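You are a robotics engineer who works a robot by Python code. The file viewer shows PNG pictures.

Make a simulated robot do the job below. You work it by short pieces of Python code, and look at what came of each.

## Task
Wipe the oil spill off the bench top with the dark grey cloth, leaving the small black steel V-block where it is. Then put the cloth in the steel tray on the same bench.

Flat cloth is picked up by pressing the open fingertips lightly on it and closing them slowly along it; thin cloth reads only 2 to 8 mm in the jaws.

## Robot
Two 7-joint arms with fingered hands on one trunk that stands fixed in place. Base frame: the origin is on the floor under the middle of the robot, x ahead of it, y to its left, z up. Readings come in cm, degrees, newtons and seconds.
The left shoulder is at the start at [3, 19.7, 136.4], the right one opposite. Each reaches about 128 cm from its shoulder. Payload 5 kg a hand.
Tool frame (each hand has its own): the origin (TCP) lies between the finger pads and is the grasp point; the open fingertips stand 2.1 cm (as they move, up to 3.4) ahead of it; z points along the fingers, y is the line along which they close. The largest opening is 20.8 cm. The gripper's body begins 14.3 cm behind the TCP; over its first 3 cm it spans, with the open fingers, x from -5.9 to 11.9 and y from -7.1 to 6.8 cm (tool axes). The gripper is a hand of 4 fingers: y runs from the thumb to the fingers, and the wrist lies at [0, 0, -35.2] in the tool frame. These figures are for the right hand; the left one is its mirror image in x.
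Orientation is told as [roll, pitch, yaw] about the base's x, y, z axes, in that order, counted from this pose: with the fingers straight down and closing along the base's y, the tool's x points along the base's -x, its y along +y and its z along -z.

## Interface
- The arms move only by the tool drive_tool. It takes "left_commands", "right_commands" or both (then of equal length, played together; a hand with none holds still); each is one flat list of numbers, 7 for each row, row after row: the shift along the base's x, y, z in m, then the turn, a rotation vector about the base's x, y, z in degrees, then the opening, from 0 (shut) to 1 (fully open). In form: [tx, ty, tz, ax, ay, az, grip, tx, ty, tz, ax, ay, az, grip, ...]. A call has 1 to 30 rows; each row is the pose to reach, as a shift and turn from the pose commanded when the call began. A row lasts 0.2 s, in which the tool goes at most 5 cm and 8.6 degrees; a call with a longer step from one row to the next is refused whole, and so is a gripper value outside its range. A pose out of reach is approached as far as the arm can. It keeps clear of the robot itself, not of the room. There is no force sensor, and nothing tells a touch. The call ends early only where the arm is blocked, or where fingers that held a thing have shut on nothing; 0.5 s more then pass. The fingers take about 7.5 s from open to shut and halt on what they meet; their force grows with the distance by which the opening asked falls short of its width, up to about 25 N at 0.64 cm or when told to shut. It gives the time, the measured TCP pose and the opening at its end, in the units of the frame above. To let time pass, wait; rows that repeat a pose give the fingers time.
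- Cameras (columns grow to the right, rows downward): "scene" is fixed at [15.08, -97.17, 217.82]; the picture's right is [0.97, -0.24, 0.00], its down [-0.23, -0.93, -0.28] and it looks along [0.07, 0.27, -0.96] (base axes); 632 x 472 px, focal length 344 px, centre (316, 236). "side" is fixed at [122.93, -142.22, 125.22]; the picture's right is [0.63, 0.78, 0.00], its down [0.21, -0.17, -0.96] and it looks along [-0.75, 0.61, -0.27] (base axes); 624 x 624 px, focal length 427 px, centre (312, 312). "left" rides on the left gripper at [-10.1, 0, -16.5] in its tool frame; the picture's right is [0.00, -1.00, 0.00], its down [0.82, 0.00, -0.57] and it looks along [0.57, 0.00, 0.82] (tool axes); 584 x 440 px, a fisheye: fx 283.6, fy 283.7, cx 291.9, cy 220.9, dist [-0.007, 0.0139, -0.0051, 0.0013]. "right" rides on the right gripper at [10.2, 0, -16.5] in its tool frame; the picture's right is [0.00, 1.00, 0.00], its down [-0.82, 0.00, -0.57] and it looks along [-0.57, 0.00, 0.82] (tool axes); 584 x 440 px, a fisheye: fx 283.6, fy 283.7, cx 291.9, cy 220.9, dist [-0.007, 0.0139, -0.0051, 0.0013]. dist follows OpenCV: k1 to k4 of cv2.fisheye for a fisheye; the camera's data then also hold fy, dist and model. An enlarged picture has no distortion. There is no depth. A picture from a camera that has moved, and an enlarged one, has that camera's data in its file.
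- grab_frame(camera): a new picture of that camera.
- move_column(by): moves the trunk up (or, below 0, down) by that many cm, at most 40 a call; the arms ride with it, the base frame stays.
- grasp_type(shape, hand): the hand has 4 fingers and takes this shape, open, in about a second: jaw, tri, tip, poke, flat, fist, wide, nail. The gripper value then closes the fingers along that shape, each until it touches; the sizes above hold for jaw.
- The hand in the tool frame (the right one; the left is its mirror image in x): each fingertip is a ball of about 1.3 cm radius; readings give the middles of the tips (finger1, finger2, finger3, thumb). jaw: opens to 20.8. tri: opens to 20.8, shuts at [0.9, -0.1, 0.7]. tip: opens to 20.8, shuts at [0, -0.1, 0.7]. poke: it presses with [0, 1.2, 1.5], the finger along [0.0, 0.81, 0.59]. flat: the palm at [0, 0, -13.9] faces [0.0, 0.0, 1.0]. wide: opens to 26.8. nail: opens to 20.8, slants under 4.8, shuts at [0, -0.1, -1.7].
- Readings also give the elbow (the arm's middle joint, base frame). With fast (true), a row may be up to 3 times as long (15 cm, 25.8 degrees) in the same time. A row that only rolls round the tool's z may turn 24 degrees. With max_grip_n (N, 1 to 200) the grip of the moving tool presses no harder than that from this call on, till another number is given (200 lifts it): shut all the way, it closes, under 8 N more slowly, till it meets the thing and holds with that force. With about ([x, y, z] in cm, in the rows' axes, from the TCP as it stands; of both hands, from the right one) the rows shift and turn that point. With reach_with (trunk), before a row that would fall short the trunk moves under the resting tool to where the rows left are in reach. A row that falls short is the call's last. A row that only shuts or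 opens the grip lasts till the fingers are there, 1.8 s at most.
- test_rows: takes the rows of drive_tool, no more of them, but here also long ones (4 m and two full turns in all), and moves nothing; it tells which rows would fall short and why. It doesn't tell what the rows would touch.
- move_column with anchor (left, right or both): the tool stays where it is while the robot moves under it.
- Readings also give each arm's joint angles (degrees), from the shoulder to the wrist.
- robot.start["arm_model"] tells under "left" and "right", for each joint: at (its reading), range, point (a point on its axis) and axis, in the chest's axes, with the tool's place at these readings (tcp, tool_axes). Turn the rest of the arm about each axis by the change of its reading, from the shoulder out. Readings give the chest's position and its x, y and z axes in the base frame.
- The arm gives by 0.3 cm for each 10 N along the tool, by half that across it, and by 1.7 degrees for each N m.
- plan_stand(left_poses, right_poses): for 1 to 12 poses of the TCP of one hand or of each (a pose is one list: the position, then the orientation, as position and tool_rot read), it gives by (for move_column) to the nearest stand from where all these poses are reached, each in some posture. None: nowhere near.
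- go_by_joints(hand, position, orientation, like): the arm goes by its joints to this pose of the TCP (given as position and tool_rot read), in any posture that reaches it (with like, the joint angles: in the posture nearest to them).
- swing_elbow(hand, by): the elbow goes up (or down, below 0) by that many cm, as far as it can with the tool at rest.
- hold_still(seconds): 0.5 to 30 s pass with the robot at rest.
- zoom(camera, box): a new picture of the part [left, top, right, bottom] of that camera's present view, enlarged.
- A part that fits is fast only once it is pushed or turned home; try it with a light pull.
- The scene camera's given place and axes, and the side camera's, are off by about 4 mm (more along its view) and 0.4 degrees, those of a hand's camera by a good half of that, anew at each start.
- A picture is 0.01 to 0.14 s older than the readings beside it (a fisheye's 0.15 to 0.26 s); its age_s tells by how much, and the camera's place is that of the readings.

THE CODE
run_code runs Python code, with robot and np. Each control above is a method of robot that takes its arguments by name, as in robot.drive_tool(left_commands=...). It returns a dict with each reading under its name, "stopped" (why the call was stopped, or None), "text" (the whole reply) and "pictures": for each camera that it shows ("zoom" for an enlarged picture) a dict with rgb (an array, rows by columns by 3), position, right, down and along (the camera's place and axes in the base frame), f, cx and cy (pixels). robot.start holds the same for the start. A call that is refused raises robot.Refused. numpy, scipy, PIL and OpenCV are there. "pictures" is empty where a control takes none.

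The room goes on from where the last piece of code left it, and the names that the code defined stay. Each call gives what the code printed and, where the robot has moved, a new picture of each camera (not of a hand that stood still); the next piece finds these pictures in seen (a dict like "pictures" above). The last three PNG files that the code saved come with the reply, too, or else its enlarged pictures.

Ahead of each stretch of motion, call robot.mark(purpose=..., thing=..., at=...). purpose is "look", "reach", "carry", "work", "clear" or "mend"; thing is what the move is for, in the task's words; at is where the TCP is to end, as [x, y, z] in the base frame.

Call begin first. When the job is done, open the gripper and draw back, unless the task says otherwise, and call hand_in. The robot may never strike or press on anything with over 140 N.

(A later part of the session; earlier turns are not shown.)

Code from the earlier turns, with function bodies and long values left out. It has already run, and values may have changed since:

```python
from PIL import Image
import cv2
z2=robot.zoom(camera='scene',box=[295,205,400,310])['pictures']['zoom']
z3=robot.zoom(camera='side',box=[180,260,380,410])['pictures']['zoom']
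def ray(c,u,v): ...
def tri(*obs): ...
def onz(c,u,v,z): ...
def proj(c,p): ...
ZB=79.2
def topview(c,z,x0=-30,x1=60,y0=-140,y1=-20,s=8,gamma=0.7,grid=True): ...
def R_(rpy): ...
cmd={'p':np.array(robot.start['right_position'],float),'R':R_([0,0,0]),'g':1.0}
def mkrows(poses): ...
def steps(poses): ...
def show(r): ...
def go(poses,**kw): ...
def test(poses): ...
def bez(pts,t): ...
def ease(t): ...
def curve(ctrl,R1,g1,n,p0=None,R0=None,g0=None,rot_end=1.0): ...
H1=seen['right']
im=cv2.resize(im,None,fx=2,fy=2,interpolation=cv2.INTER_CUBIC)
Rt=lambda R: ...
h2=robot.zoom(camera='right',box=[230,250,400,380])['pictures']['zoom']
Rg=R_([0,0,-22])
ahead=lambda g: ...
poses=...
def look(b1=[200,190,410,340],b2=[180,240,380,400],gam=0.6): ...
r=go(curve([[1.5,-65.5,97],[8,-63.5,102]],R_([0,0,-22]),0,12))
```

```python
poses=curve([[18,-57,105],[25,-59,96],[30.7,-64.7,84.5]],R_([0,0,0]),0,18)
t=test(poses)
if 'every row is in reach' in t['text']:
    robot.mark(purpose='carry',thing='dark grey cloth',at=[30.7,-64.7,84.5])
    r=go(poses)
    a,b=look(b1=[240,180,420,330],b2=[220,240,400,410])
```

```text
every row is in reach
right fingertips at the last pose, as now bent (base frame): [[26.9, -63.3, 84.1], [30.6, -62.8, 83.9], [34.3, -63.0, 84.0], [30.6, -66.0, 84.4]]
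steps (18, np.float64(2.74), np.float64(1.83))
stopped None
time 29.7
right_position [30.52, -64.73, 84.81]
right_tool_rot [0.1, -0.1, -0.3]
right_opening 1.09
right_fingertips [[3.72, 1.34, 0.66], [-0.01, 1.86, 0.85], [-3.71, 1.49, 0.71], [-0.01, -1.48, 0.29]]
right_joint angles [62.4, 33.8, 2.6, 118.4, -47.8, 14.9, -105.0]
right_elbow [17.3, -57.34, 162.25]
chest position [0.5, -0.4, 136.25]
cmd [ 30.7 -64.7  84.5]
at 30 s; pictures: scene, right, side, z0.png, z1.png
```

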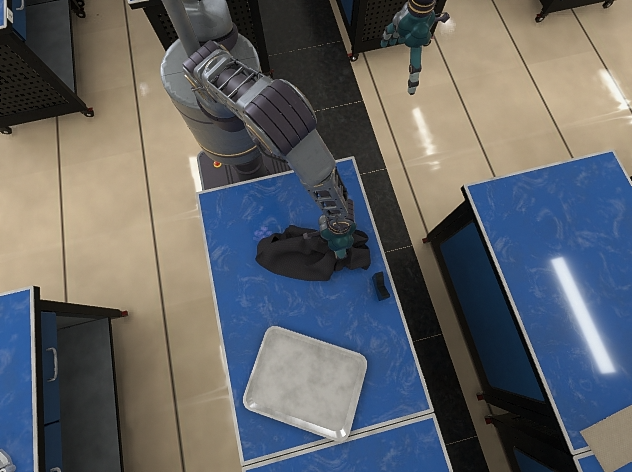

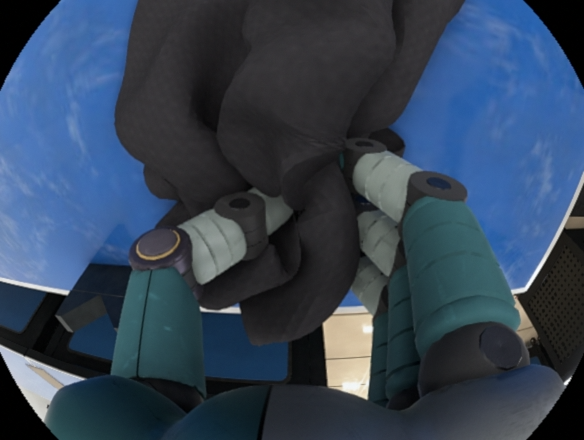

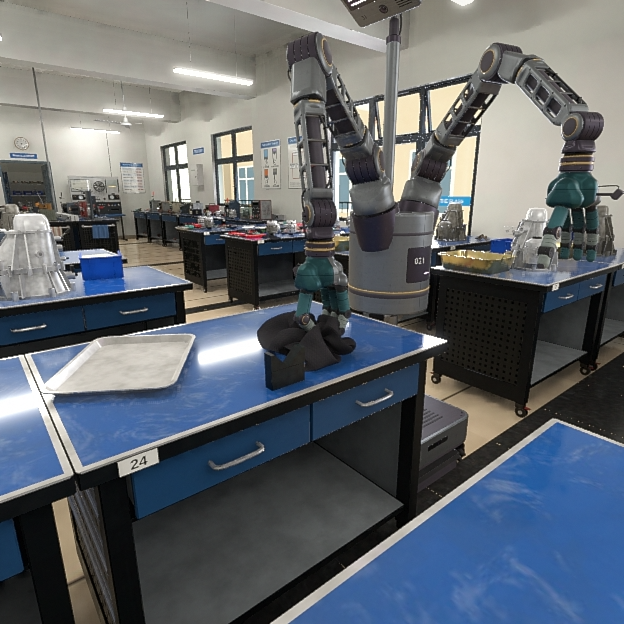

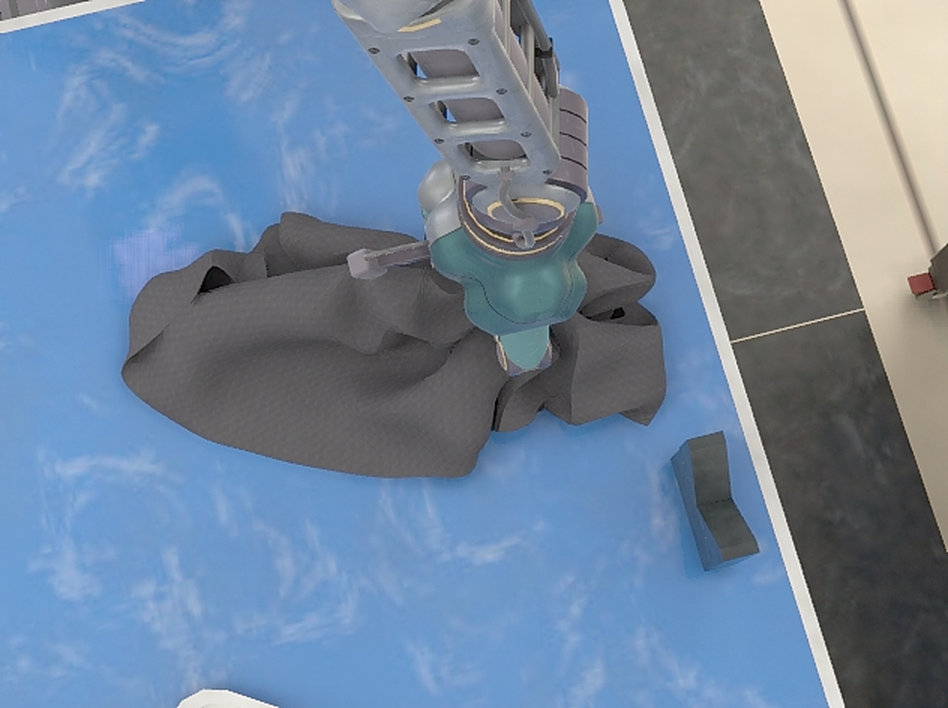

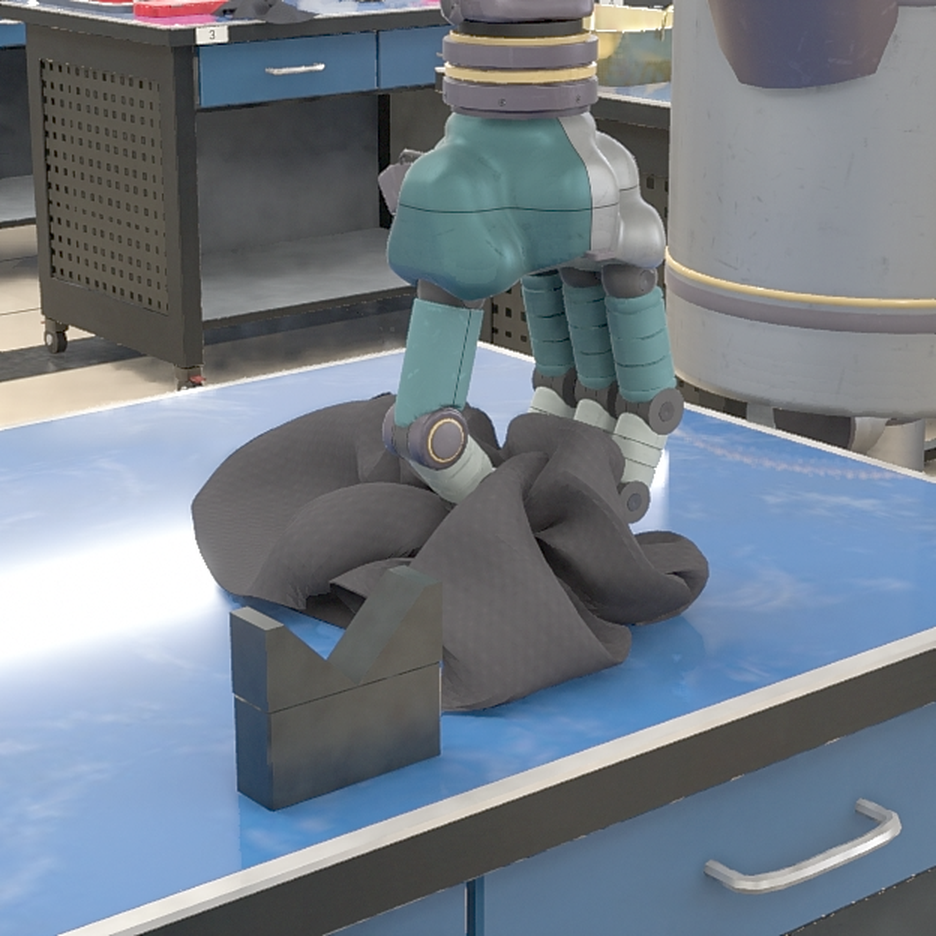

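```python
print(onz(a,650/1.5,425/1.5,80),onz(a,672/1.5,458/1.5,ZB))
robot.mark(purpose='work',thing='oil spill',at=[28,-50,83.6])
zw=83.6
poses=[]
N=28
for i in range(1,N+1):
    s=min(1,i/5);th=np.pi/2+2*np.pi*1.5*i/N      # ends at the -y side, heading +x
    poses.append(([30.2+4.5*s*np.cos(th),-64.3+3.0*s*np.sin(th),84.5+(zw-84.5)*min(1,i/3)],R_([0,0,14*ease(min(1,i/8))]),0))
t=test(poses)
if 'every row is in reach' in t['text']:
    r=go(poses)
    a0,b0=look(b1=[240,180,420,330],b2=[220,240,400,410])
    Image.open('z0.png').save('mid.png')
    if r['stopped'] is None and r['right_position'][2]-zw<1.3:
        r=go(curve([[32.5,-66.5,zw],[31,-58,zw],[28,-50,zw]],R_([0,0,14]),0,12))
    a,b=look(b1=[240,170,420,320],b2=[220,240,400,410])
```

```text
[ 41.38 -77.62  80.  ] [ 42.56 -80.71  79.2 ]
every row is in reach
right fingertips at the last pose, as now bent (base frame): [[26.2, -66.9, 83.2], [29.7, -65.5, 83.0], [33.4, -64.9, 83.1], [30.5, -68.5, 83.5]]
steps (28, np.float64(1.51), np.float64(2.57))
stopped None
time 35.7
right_position [29.91, -67.11, 83.86]
right_tool_rot [0.3, 0.0, 14.0]
right_opening 0.74
right_fingertips [[3.67, 1.25, 0.71], [-0.01, 1.86, 0.85], [-3.73, 1.47, 0.65], [0.0, -1.21, 0.29]]
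right_joint angles [70.3, 35.8, 10.2, 114.8, -52.6, 18.8, -118.3]
right_elbow [14.34, -59.77, 160.42]
chest position [0.52, -0.42, 136.25]
cmd [ 30.2 -67.3  83.6]
steps (12, np.float64(2.24), np.float64(0.0))
stopped None
time 38.7
right_position [28.1, -49.94, 83.96]
right_tool_rot [-0.2, -0.3, 13.9]
right_opening 0.73
right_fingertips [[3.67, 1.25, 0.71], [0.05, 1.76, 0.88], [-3.73, 1.47, 0.65], [0.0, -1.21, 0.29]]
right_joint angles [19.0, 42.1, -39.7, 136.5, -58.6, -14.3, -91.7]
right_elbow [34.68, -43.97, 162.85]
chest position [0.43, -0.36, 136.35]
cmd [ 28.  -50.   83.6]
at 39 s; pictures: scene, right, side, mid.png, z0.png, z1.png
```

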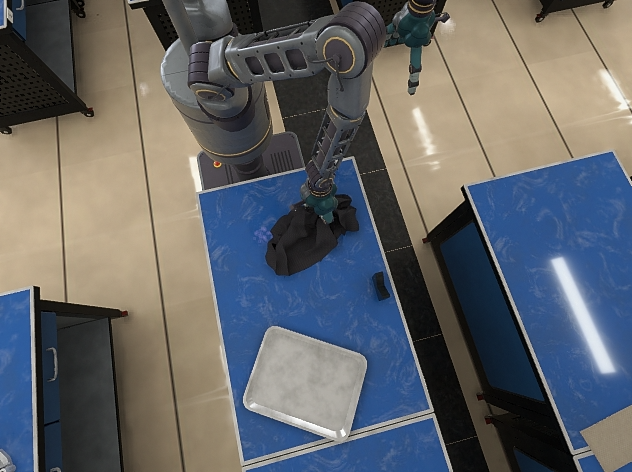

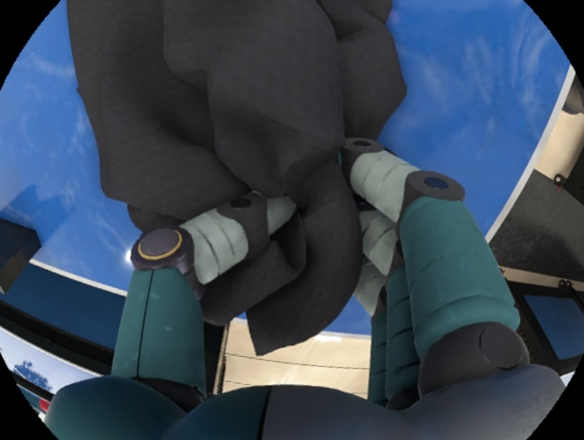

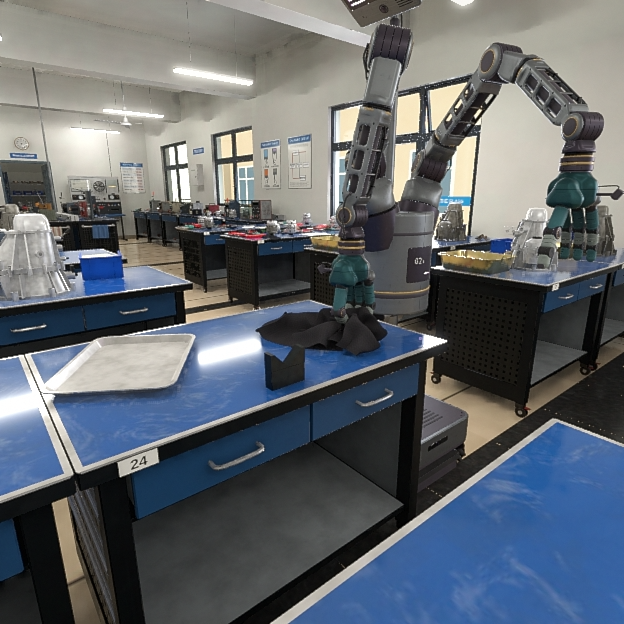

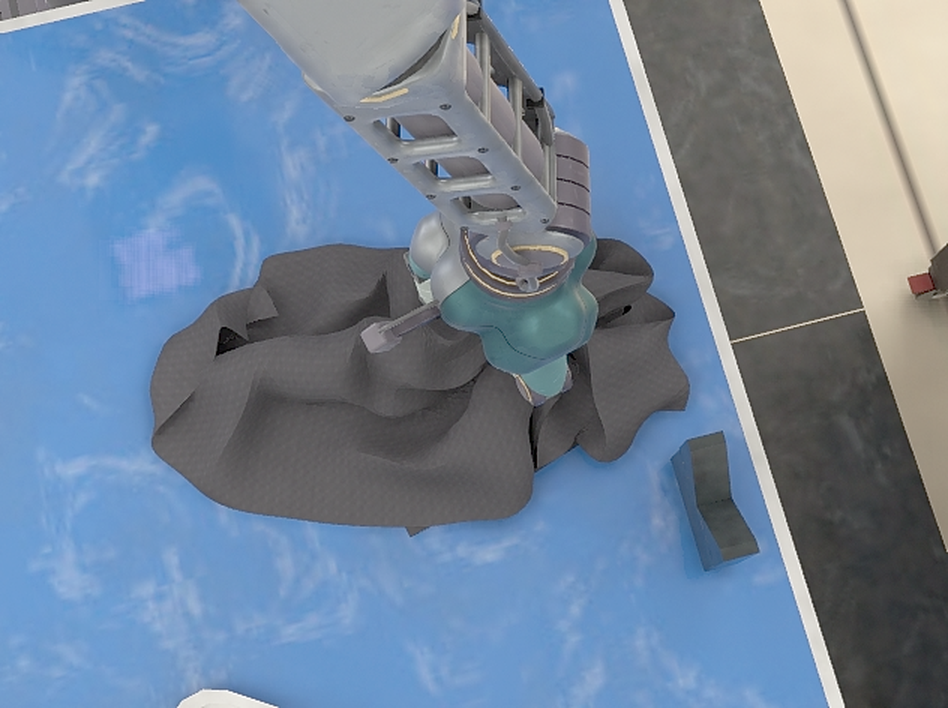

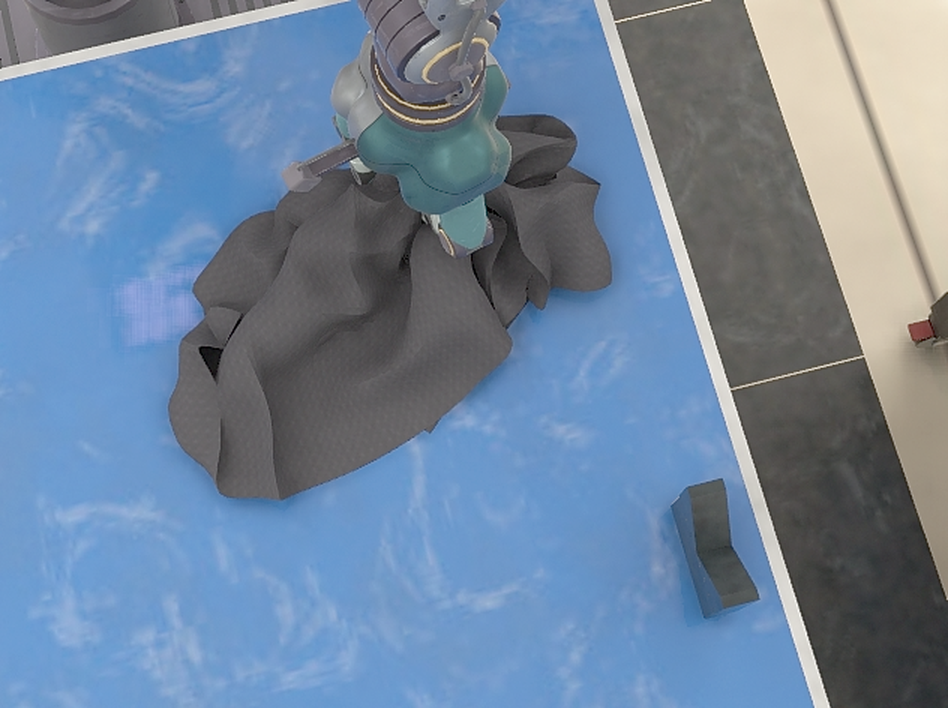

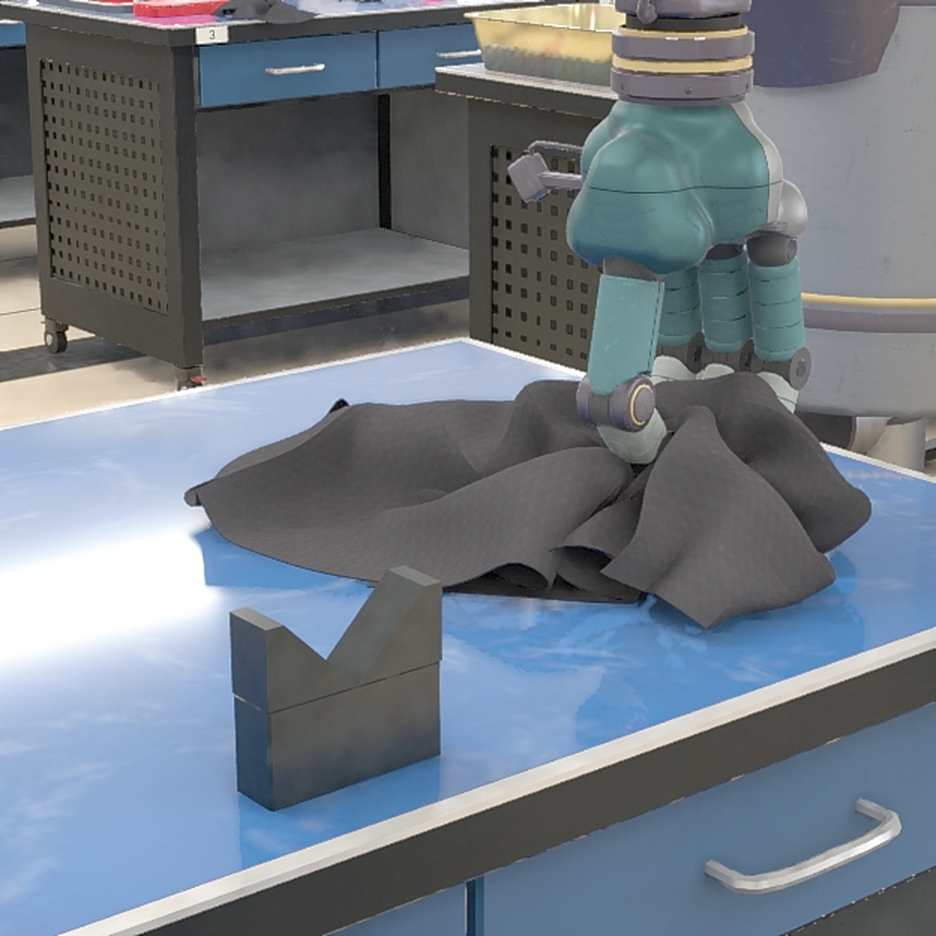

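```python
print(onz(a,155/1.5,305/1.5,ZB))
n2=robot.zoom(camera='scene',box=[295,205,400,310])['pictures']['zoom']
Image.fromarray(np.hstack([z2['rgb'],n2['rgb']])).save('z0.png')
p1=robot.zoom(camera='scene',box=[230,200,310,270])['pictures']['zoom']
Image.fromarray(p1['rgb']).save('z1.png')
s1=robot.zoom(camera='side',box=[275,310,375,390])['pictures']['zoom']
uv=proj(seen['right'],[30.7,-64.7,ZB]);print(uv)
h=robot.zoom(camera='right',box=[20,140,200,300])['pictures']['zoom']
Image.fromarray(np.hstack([s1['rgb'],cv2.resize(h['rgb'],(624,624))])).save('z2.png')
```

```text
[  3.08 -52.41  79.2 ]
[129.07746063 170.18900764]
at 39 s; pictures: z0.png, z1.png, z2.png
```

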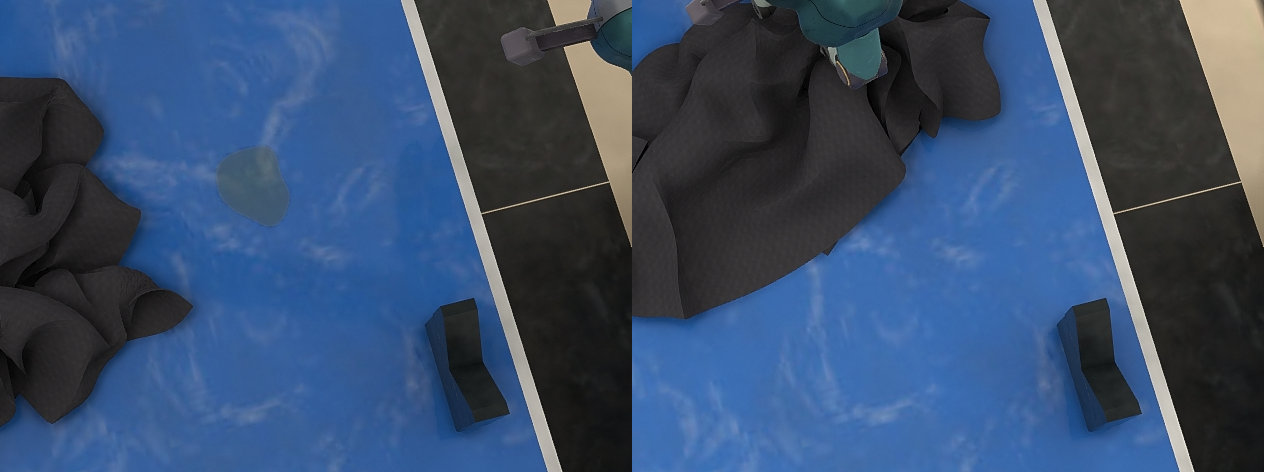

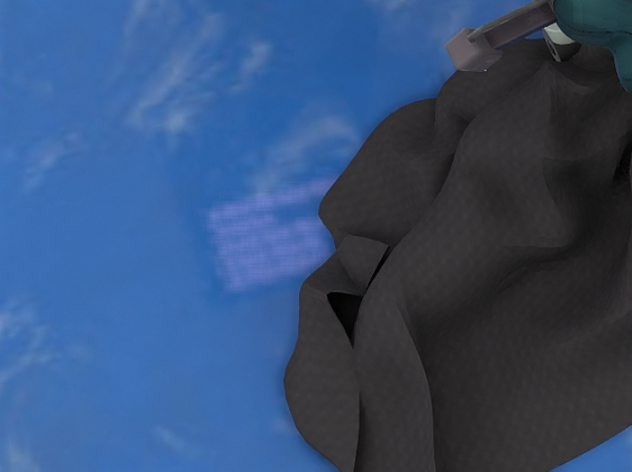

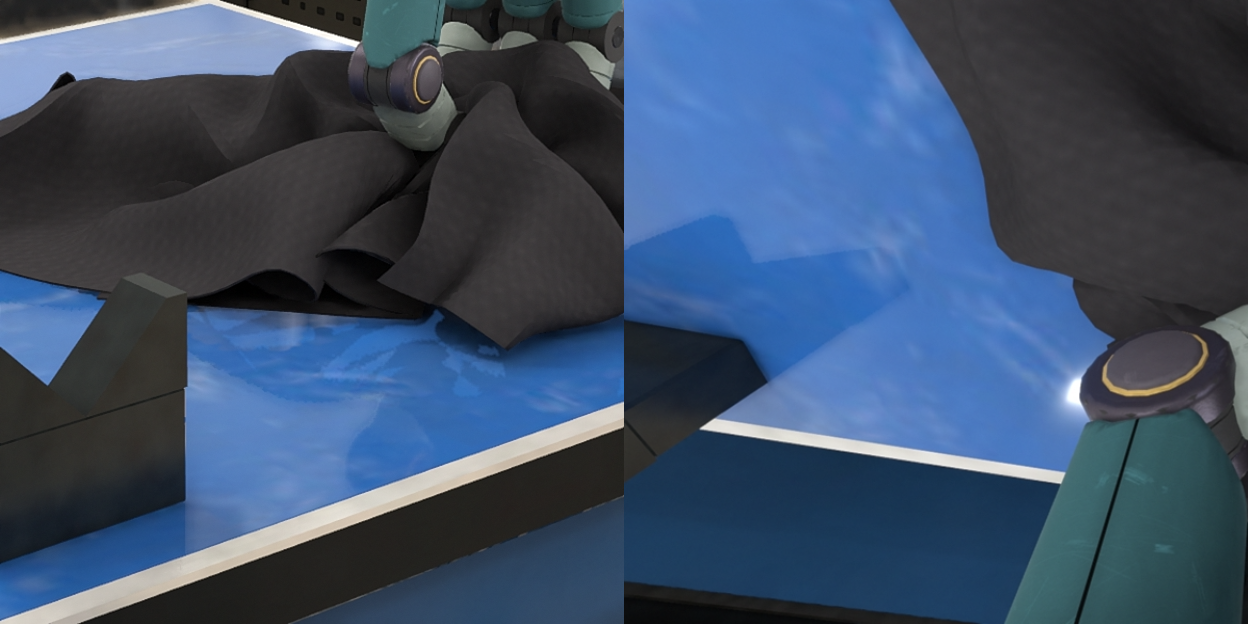

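```python
poses=curve([[26,-56,100],[20,-66,120],[13,-84,120]],R_([-6,0,-18]),0,22)
t=test(poses)
if 'every row is in reach' in t['text']:
    robot.mark(purpose='carry',thing='dark grey cloth',at=[7.5,-112,89])
    r=go(poses)
    a,b=look(b1=[240,170,420,320],b2=[110,180,380,410],gam=0.8)
    n2=robot.zoom(camera='scene',box=[295,205,400,310])['pictures']['zoom']
    Image.fromarray(np.hstack([z2['rgb'],n2['rgb']])).save('cmp.png')
```

```text
every row is in reach
right fingertips at the last pose, as now bent (base frame): [[9.8, -81.7, 119.3], [13.5, -82.3, 119.1], [16.9, -83.8, 119.3], [12.5, -85.2, 120.0]]
steps (22, np.float64(3.76), np.float64(2.21))
stopped None
time 44.4
right_position [12.86, -83.93, 120.22]
right_tool_rot [-5.9, 0.0, -18.0]
right_opening 0.51
right_fingertips [[3.69, 1.1, 0.55], [0.02, 1.81, 0.95], [-3.73, 1.47, 0.65], [0.08, -1.29, 0.41]]
right_joint angles [69.4, 4.0, -9.2, 102.9, -8.2, 48.2, -146.0]
right_elbow [4.74, -42.9, 178.56]
chest position [0.36, -0.38, 136.27]
cmd [ 13. -84. 120.]
at 45 s; pictures: scene, right, side, z0.png, z1.png, cmp.png
```

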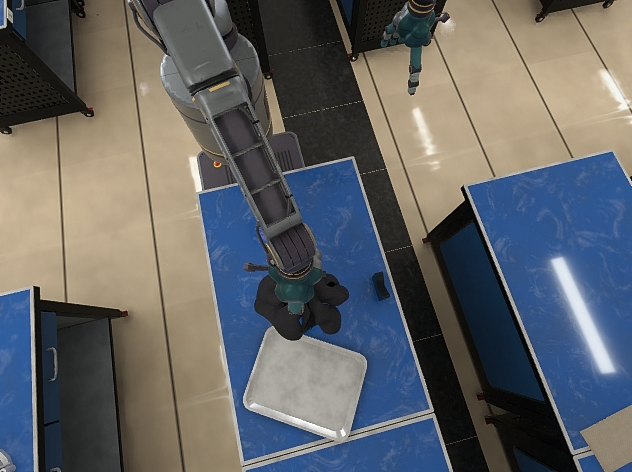

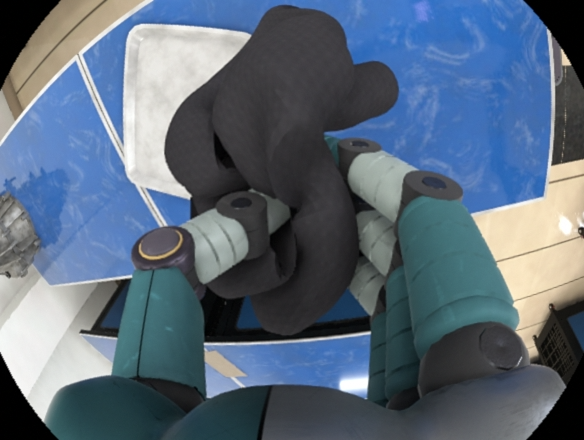

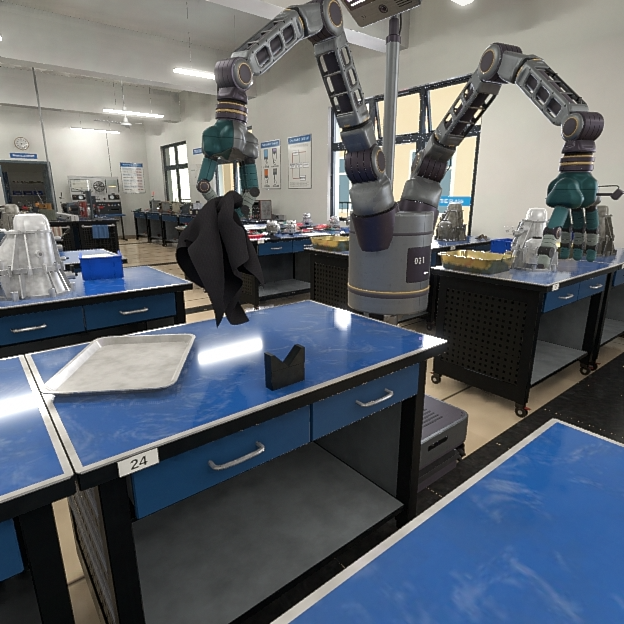

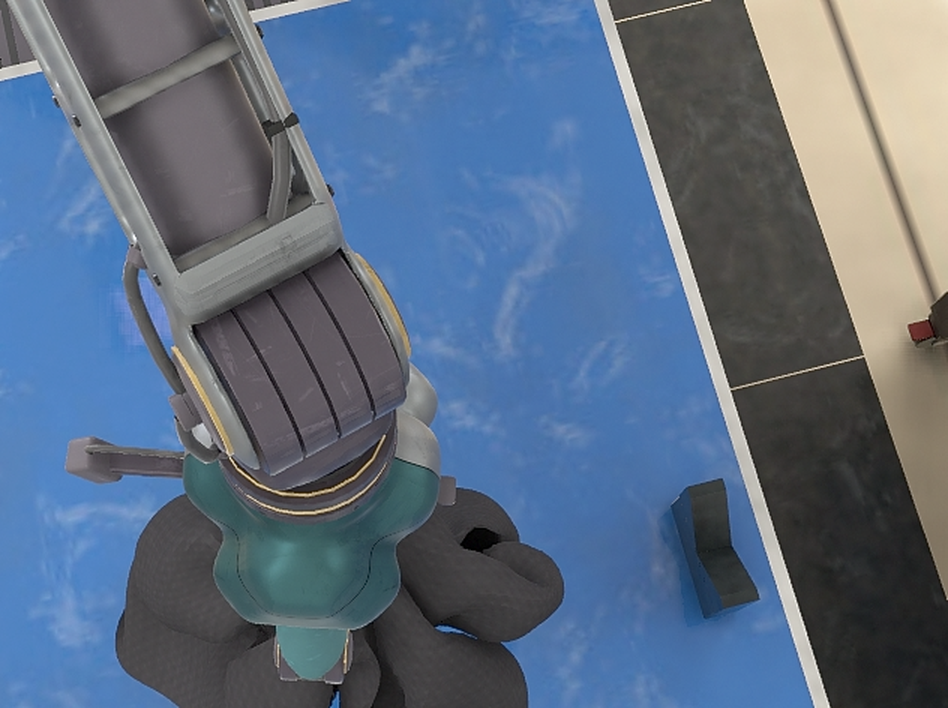

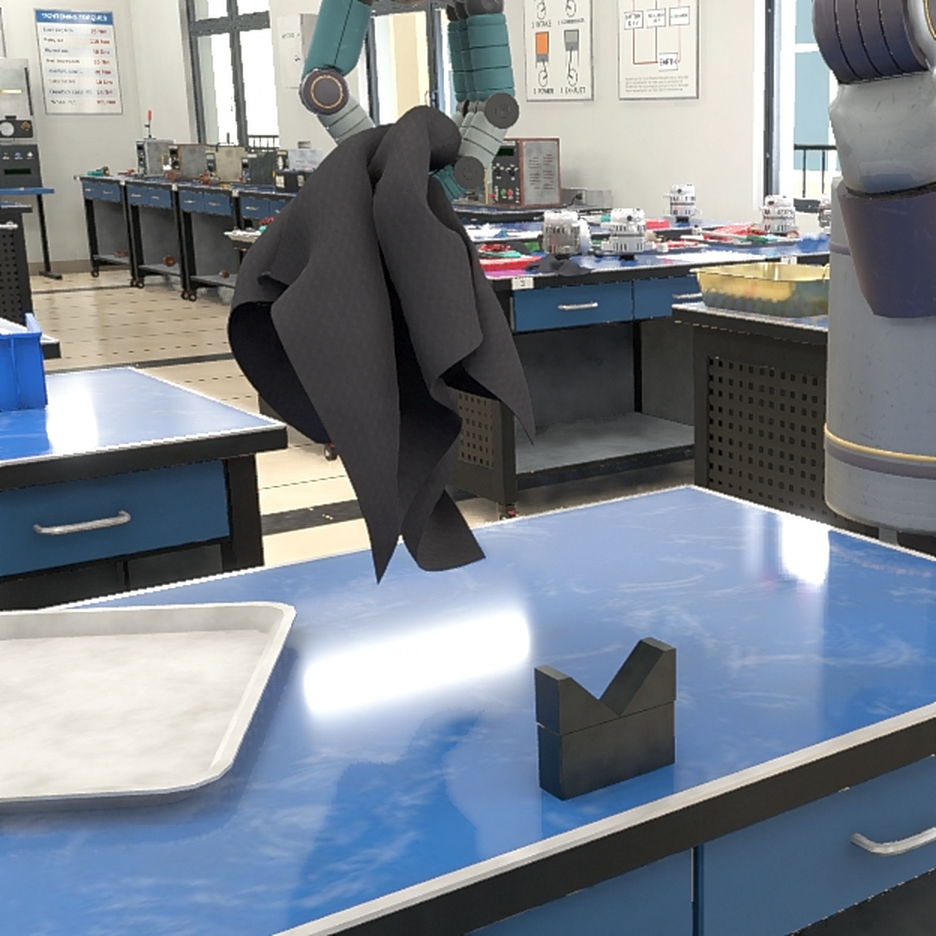

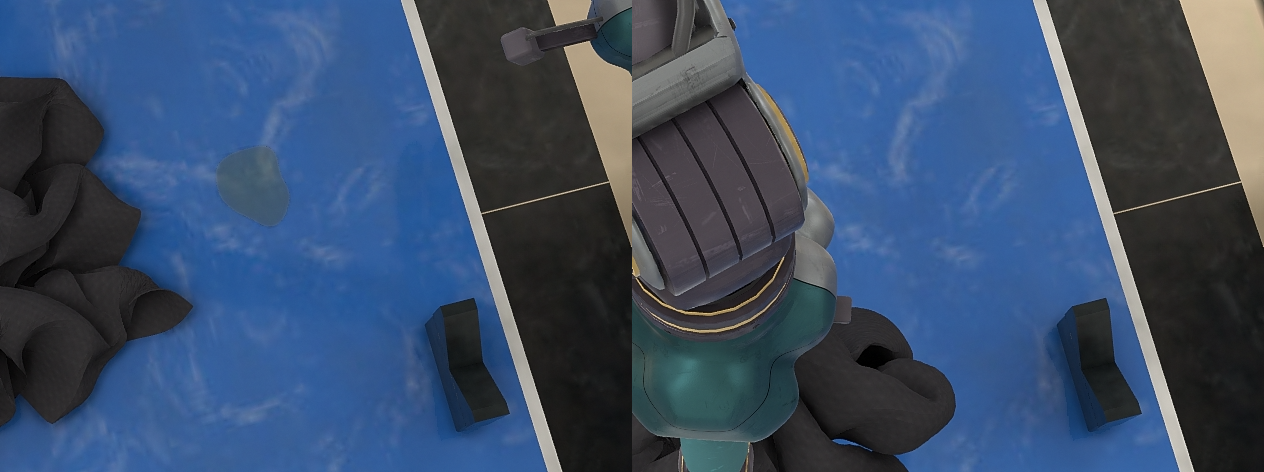

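```python
s1=robot.zoom(camera='side',box=[270,295,385,400])['pictures']['zoom']
Image.fromarray(s1['rgb']).resize((936,936),Image.LANCZOS).save('z0.png')
A=cv2.GaussianBlur(z2['rgb'].astype(float),(0,0),1.5);B=cv2.GaussianBlur(n2['rgb'].astype(float),(0,0),1.5)
d=np.clip(128+6*(B-A),0,255).astype(np.uint8)
c=robot.zoom(camera='scene',box=[290,185,380,275])['pictures']['zoom']
C=c['rgb'].astype(float);m=np.median(C[100:400,250:450].reshape(-1,3),0)
Image.fromarray(np.hstack([d,np.clip(128+4*(C-m),0,255).astype(np.uint8)])).save('z1.png')
h=robot.zoom(camera='right',box=[350,0,560,210])['pictures']['zoom']
Image.fromarray(h['rgb']).resize((876,876),Image.LANCZOS).save('z2.png')
print(proj(h,[30.7,-64.7,ZB])*1.5,proj(s1,[30.7,-64.7,ZB])*1.5, onz(seen['right'],422,10,ZB))
```

```text
[188.55212734 789.34944396] [397.67097717 492.0518432 ] [ -0.08 -58.27  79.2 ]
at 48 s; pictures: z0.png, z1.png, z2.png
```

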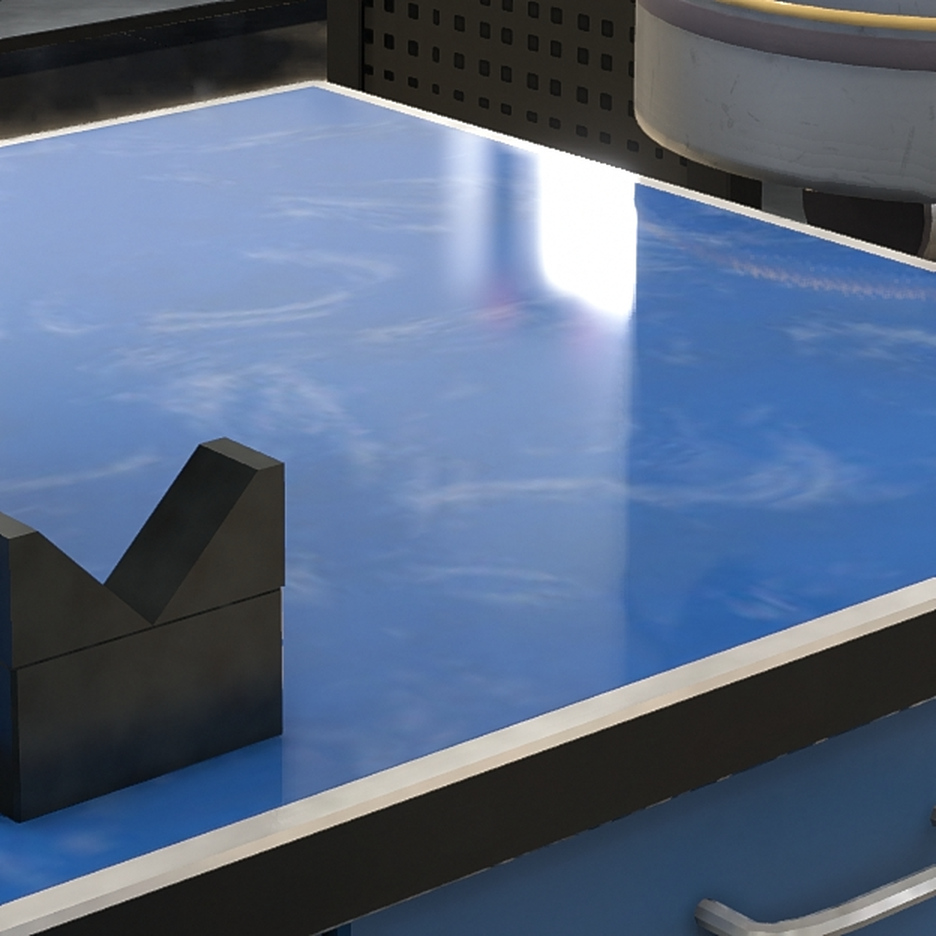

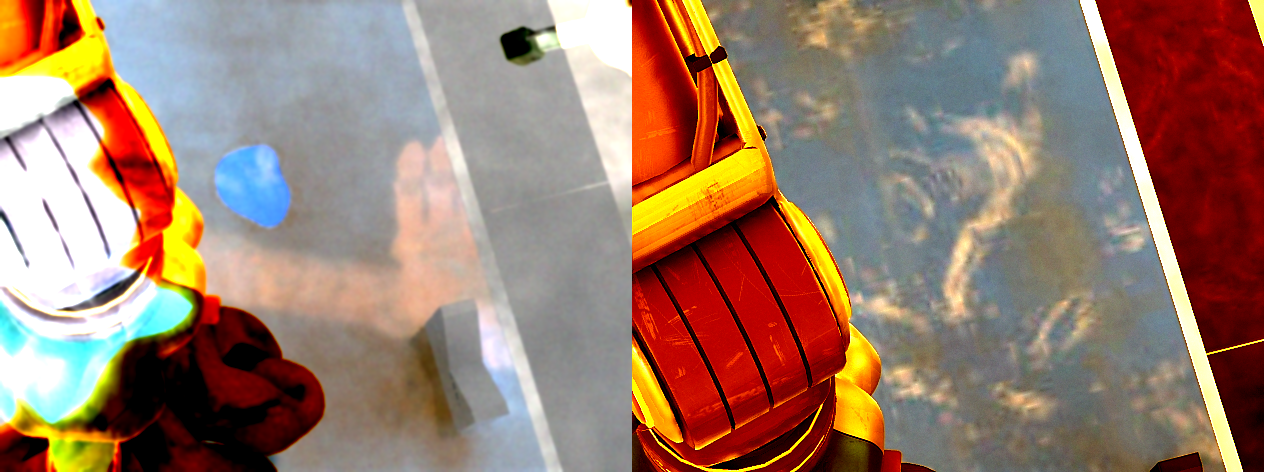

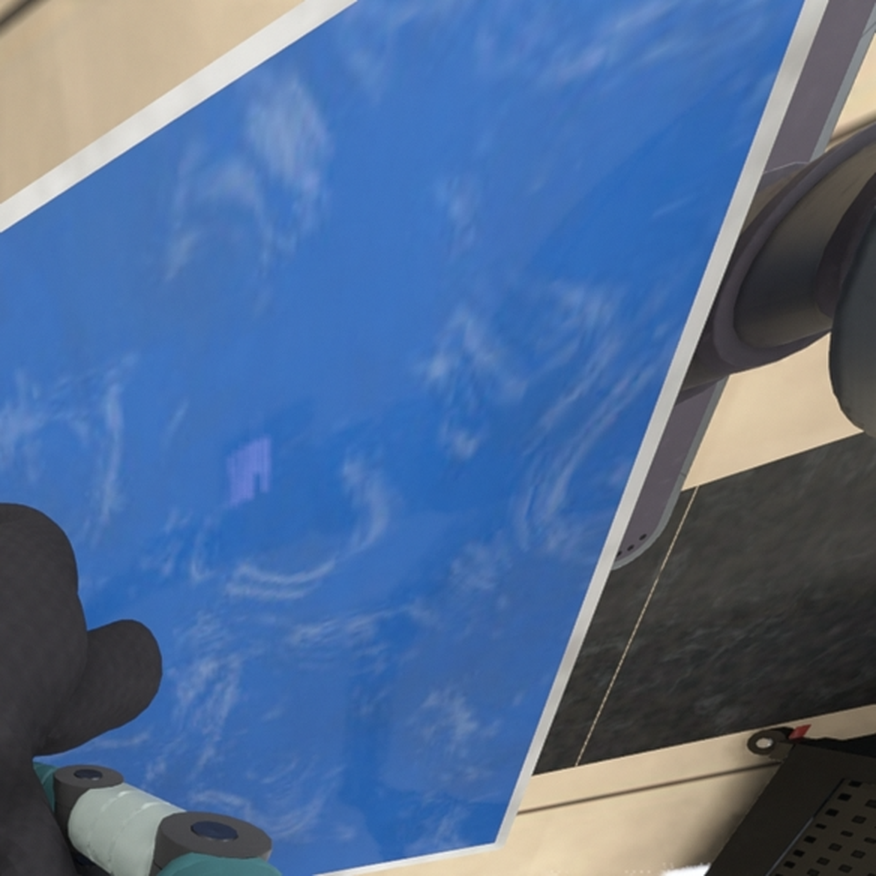

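```python
Sc=seen['scene']
print([tuple(onz(Sc,*uv,102)[:2]) for uv in [(255,305),(349,291),(340,325),(292,340),(265,277),(330,274)]])
Rt_=R_([-13,0,-32])
poses=curve([[9,-104,121],[8,-112,121],[8,-112,99]],Rt_,0,20,rot_end=0.7)
t=test(poses+[([8,-112,86],Rt_,0)])
if 'every row is in reach' in t['text']:
    robot.mark(purpose='carry',thing='dark grey cloth',at=[8,-112,87])
    r=go(poses)
    a,b=look(b1=[220,300,400,460],b2=[20,240,220,420],gam=0.7)
```

```text
[(np.float64(-2.19), np.float64(-82.99)), (np.float64(29.24), np.float64(-86.07)), (np.float64(23.44), np.float64(-95.99)), (np.float64(7.22), np.float64(-96.77)), (np.float64(2.91), np.float64(-74.64)), (np.float64(24.52), np.float64(-78.98))]
every row is in reach
right fingertips at the last pose, as now bent (base frame): [[5.3, -109.2, 85.3], [8.7, -110.7, 84.9], [11.7, -112.9, 85.2], [7.2, -113.1, 86.1]]
steps (20, np.float64(3.24), np.float64(1.67))
stopped None
time 51.8
right_position [7.92, -112.04, 99.29]
right_tool_rot [-12.9, 0.2, -32.0]
right_opening 0.51
right_fingertips [[3.68, 0.95, 0.67], [0.02, 1.81, 0.95], [-3.73, 1.47, 0.65], [0.08, -1.29, 0.41]]
right_joint angles [79.6, 45.5, -8.8, 54.8, -4.7, 49.8, -138.8]
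right_elbow [8.98, -64.69, 152.7]
chest position [0.3, -0.52, 136.27]
cmd [   8. -112.   99.]
at 52 s; pictures: scene, right, side, z0.png, z1.png
```

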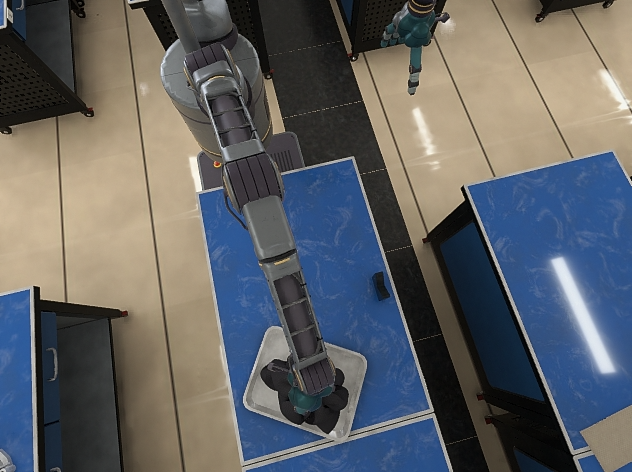

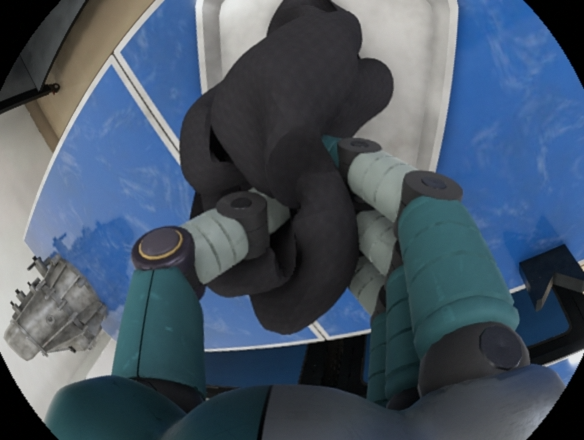

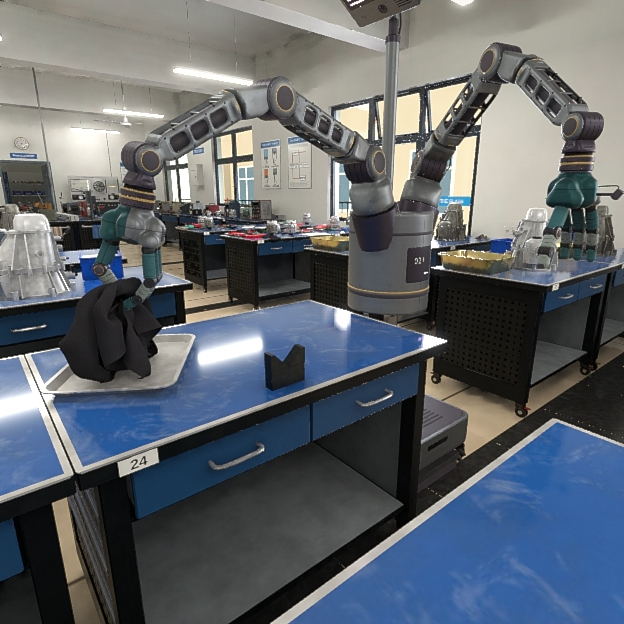

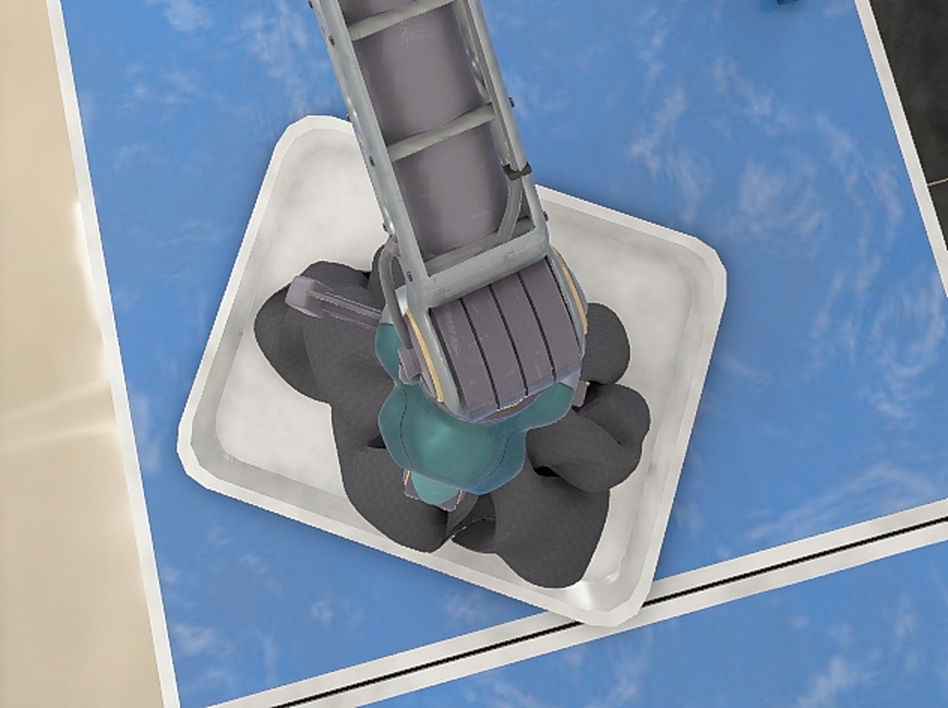

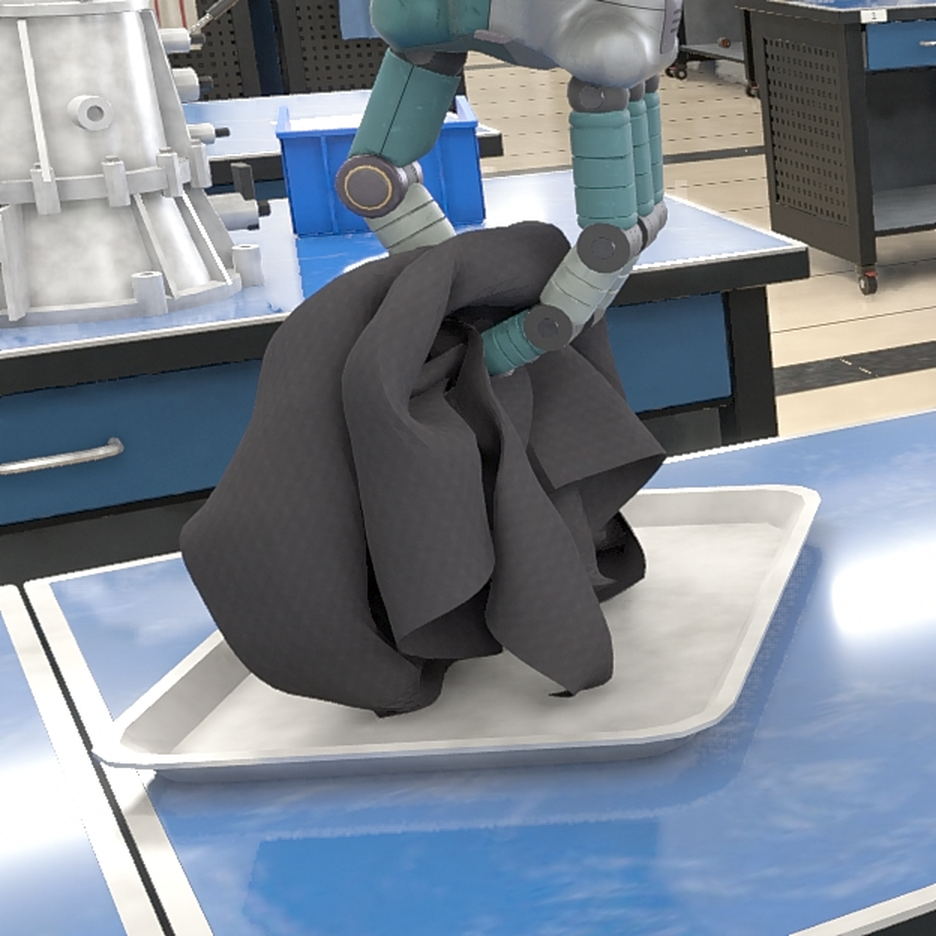

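```python
Rt2=R_([-8,0,-32])
poses=curve([[9.6,-108.5,94],[9.9,-107.8,86.5]],Rt2,0,10)
t=test(poses)
if 'every row is in reach' in t['text']:
    robot.mark(purpose='carry',thing='dark grey cloth',at=[9.9,-107.8,86.5])
    r=go(poses)
    a,b=look(b1=[220,300,400,460],b2=[20,240,220,420],gam=0.7)
```

```text
every row is in reach
right fingertips at the last pose, as now bent (base frame): [[7.2, -105.0, 85.9], [10.7, -106.4, 85.5], [13.7, -108.6, 85.8], [9.1, -108.9, 86.5]]
steps (10, np.float64(2.0), np.float64(0.74))
stopped None
time 55.7
right_position [9.84, -107.77, 86.83]
right_tool_rot [-8.2, -0.4, -32.0]
right_opening 0.49
right_fingertips [[3.68, 0.95, 0.67], [0.02, 1.81, 0.95], [-3.71, 1.29, 0.74], [0.08, -1.29, 0.41]]
right_joint angles [81.0, 52.3, -5.9, 57.4, -3.2, 43.6, -139.0]
right_elbow [9.11, -66.19, 146.98]
chest position [0.29, -0.49, 136.27]
cmd [   9.9 -107.8   86.5]
at 56 s; pictures: scene, right, side, z0.png, z1.png
```

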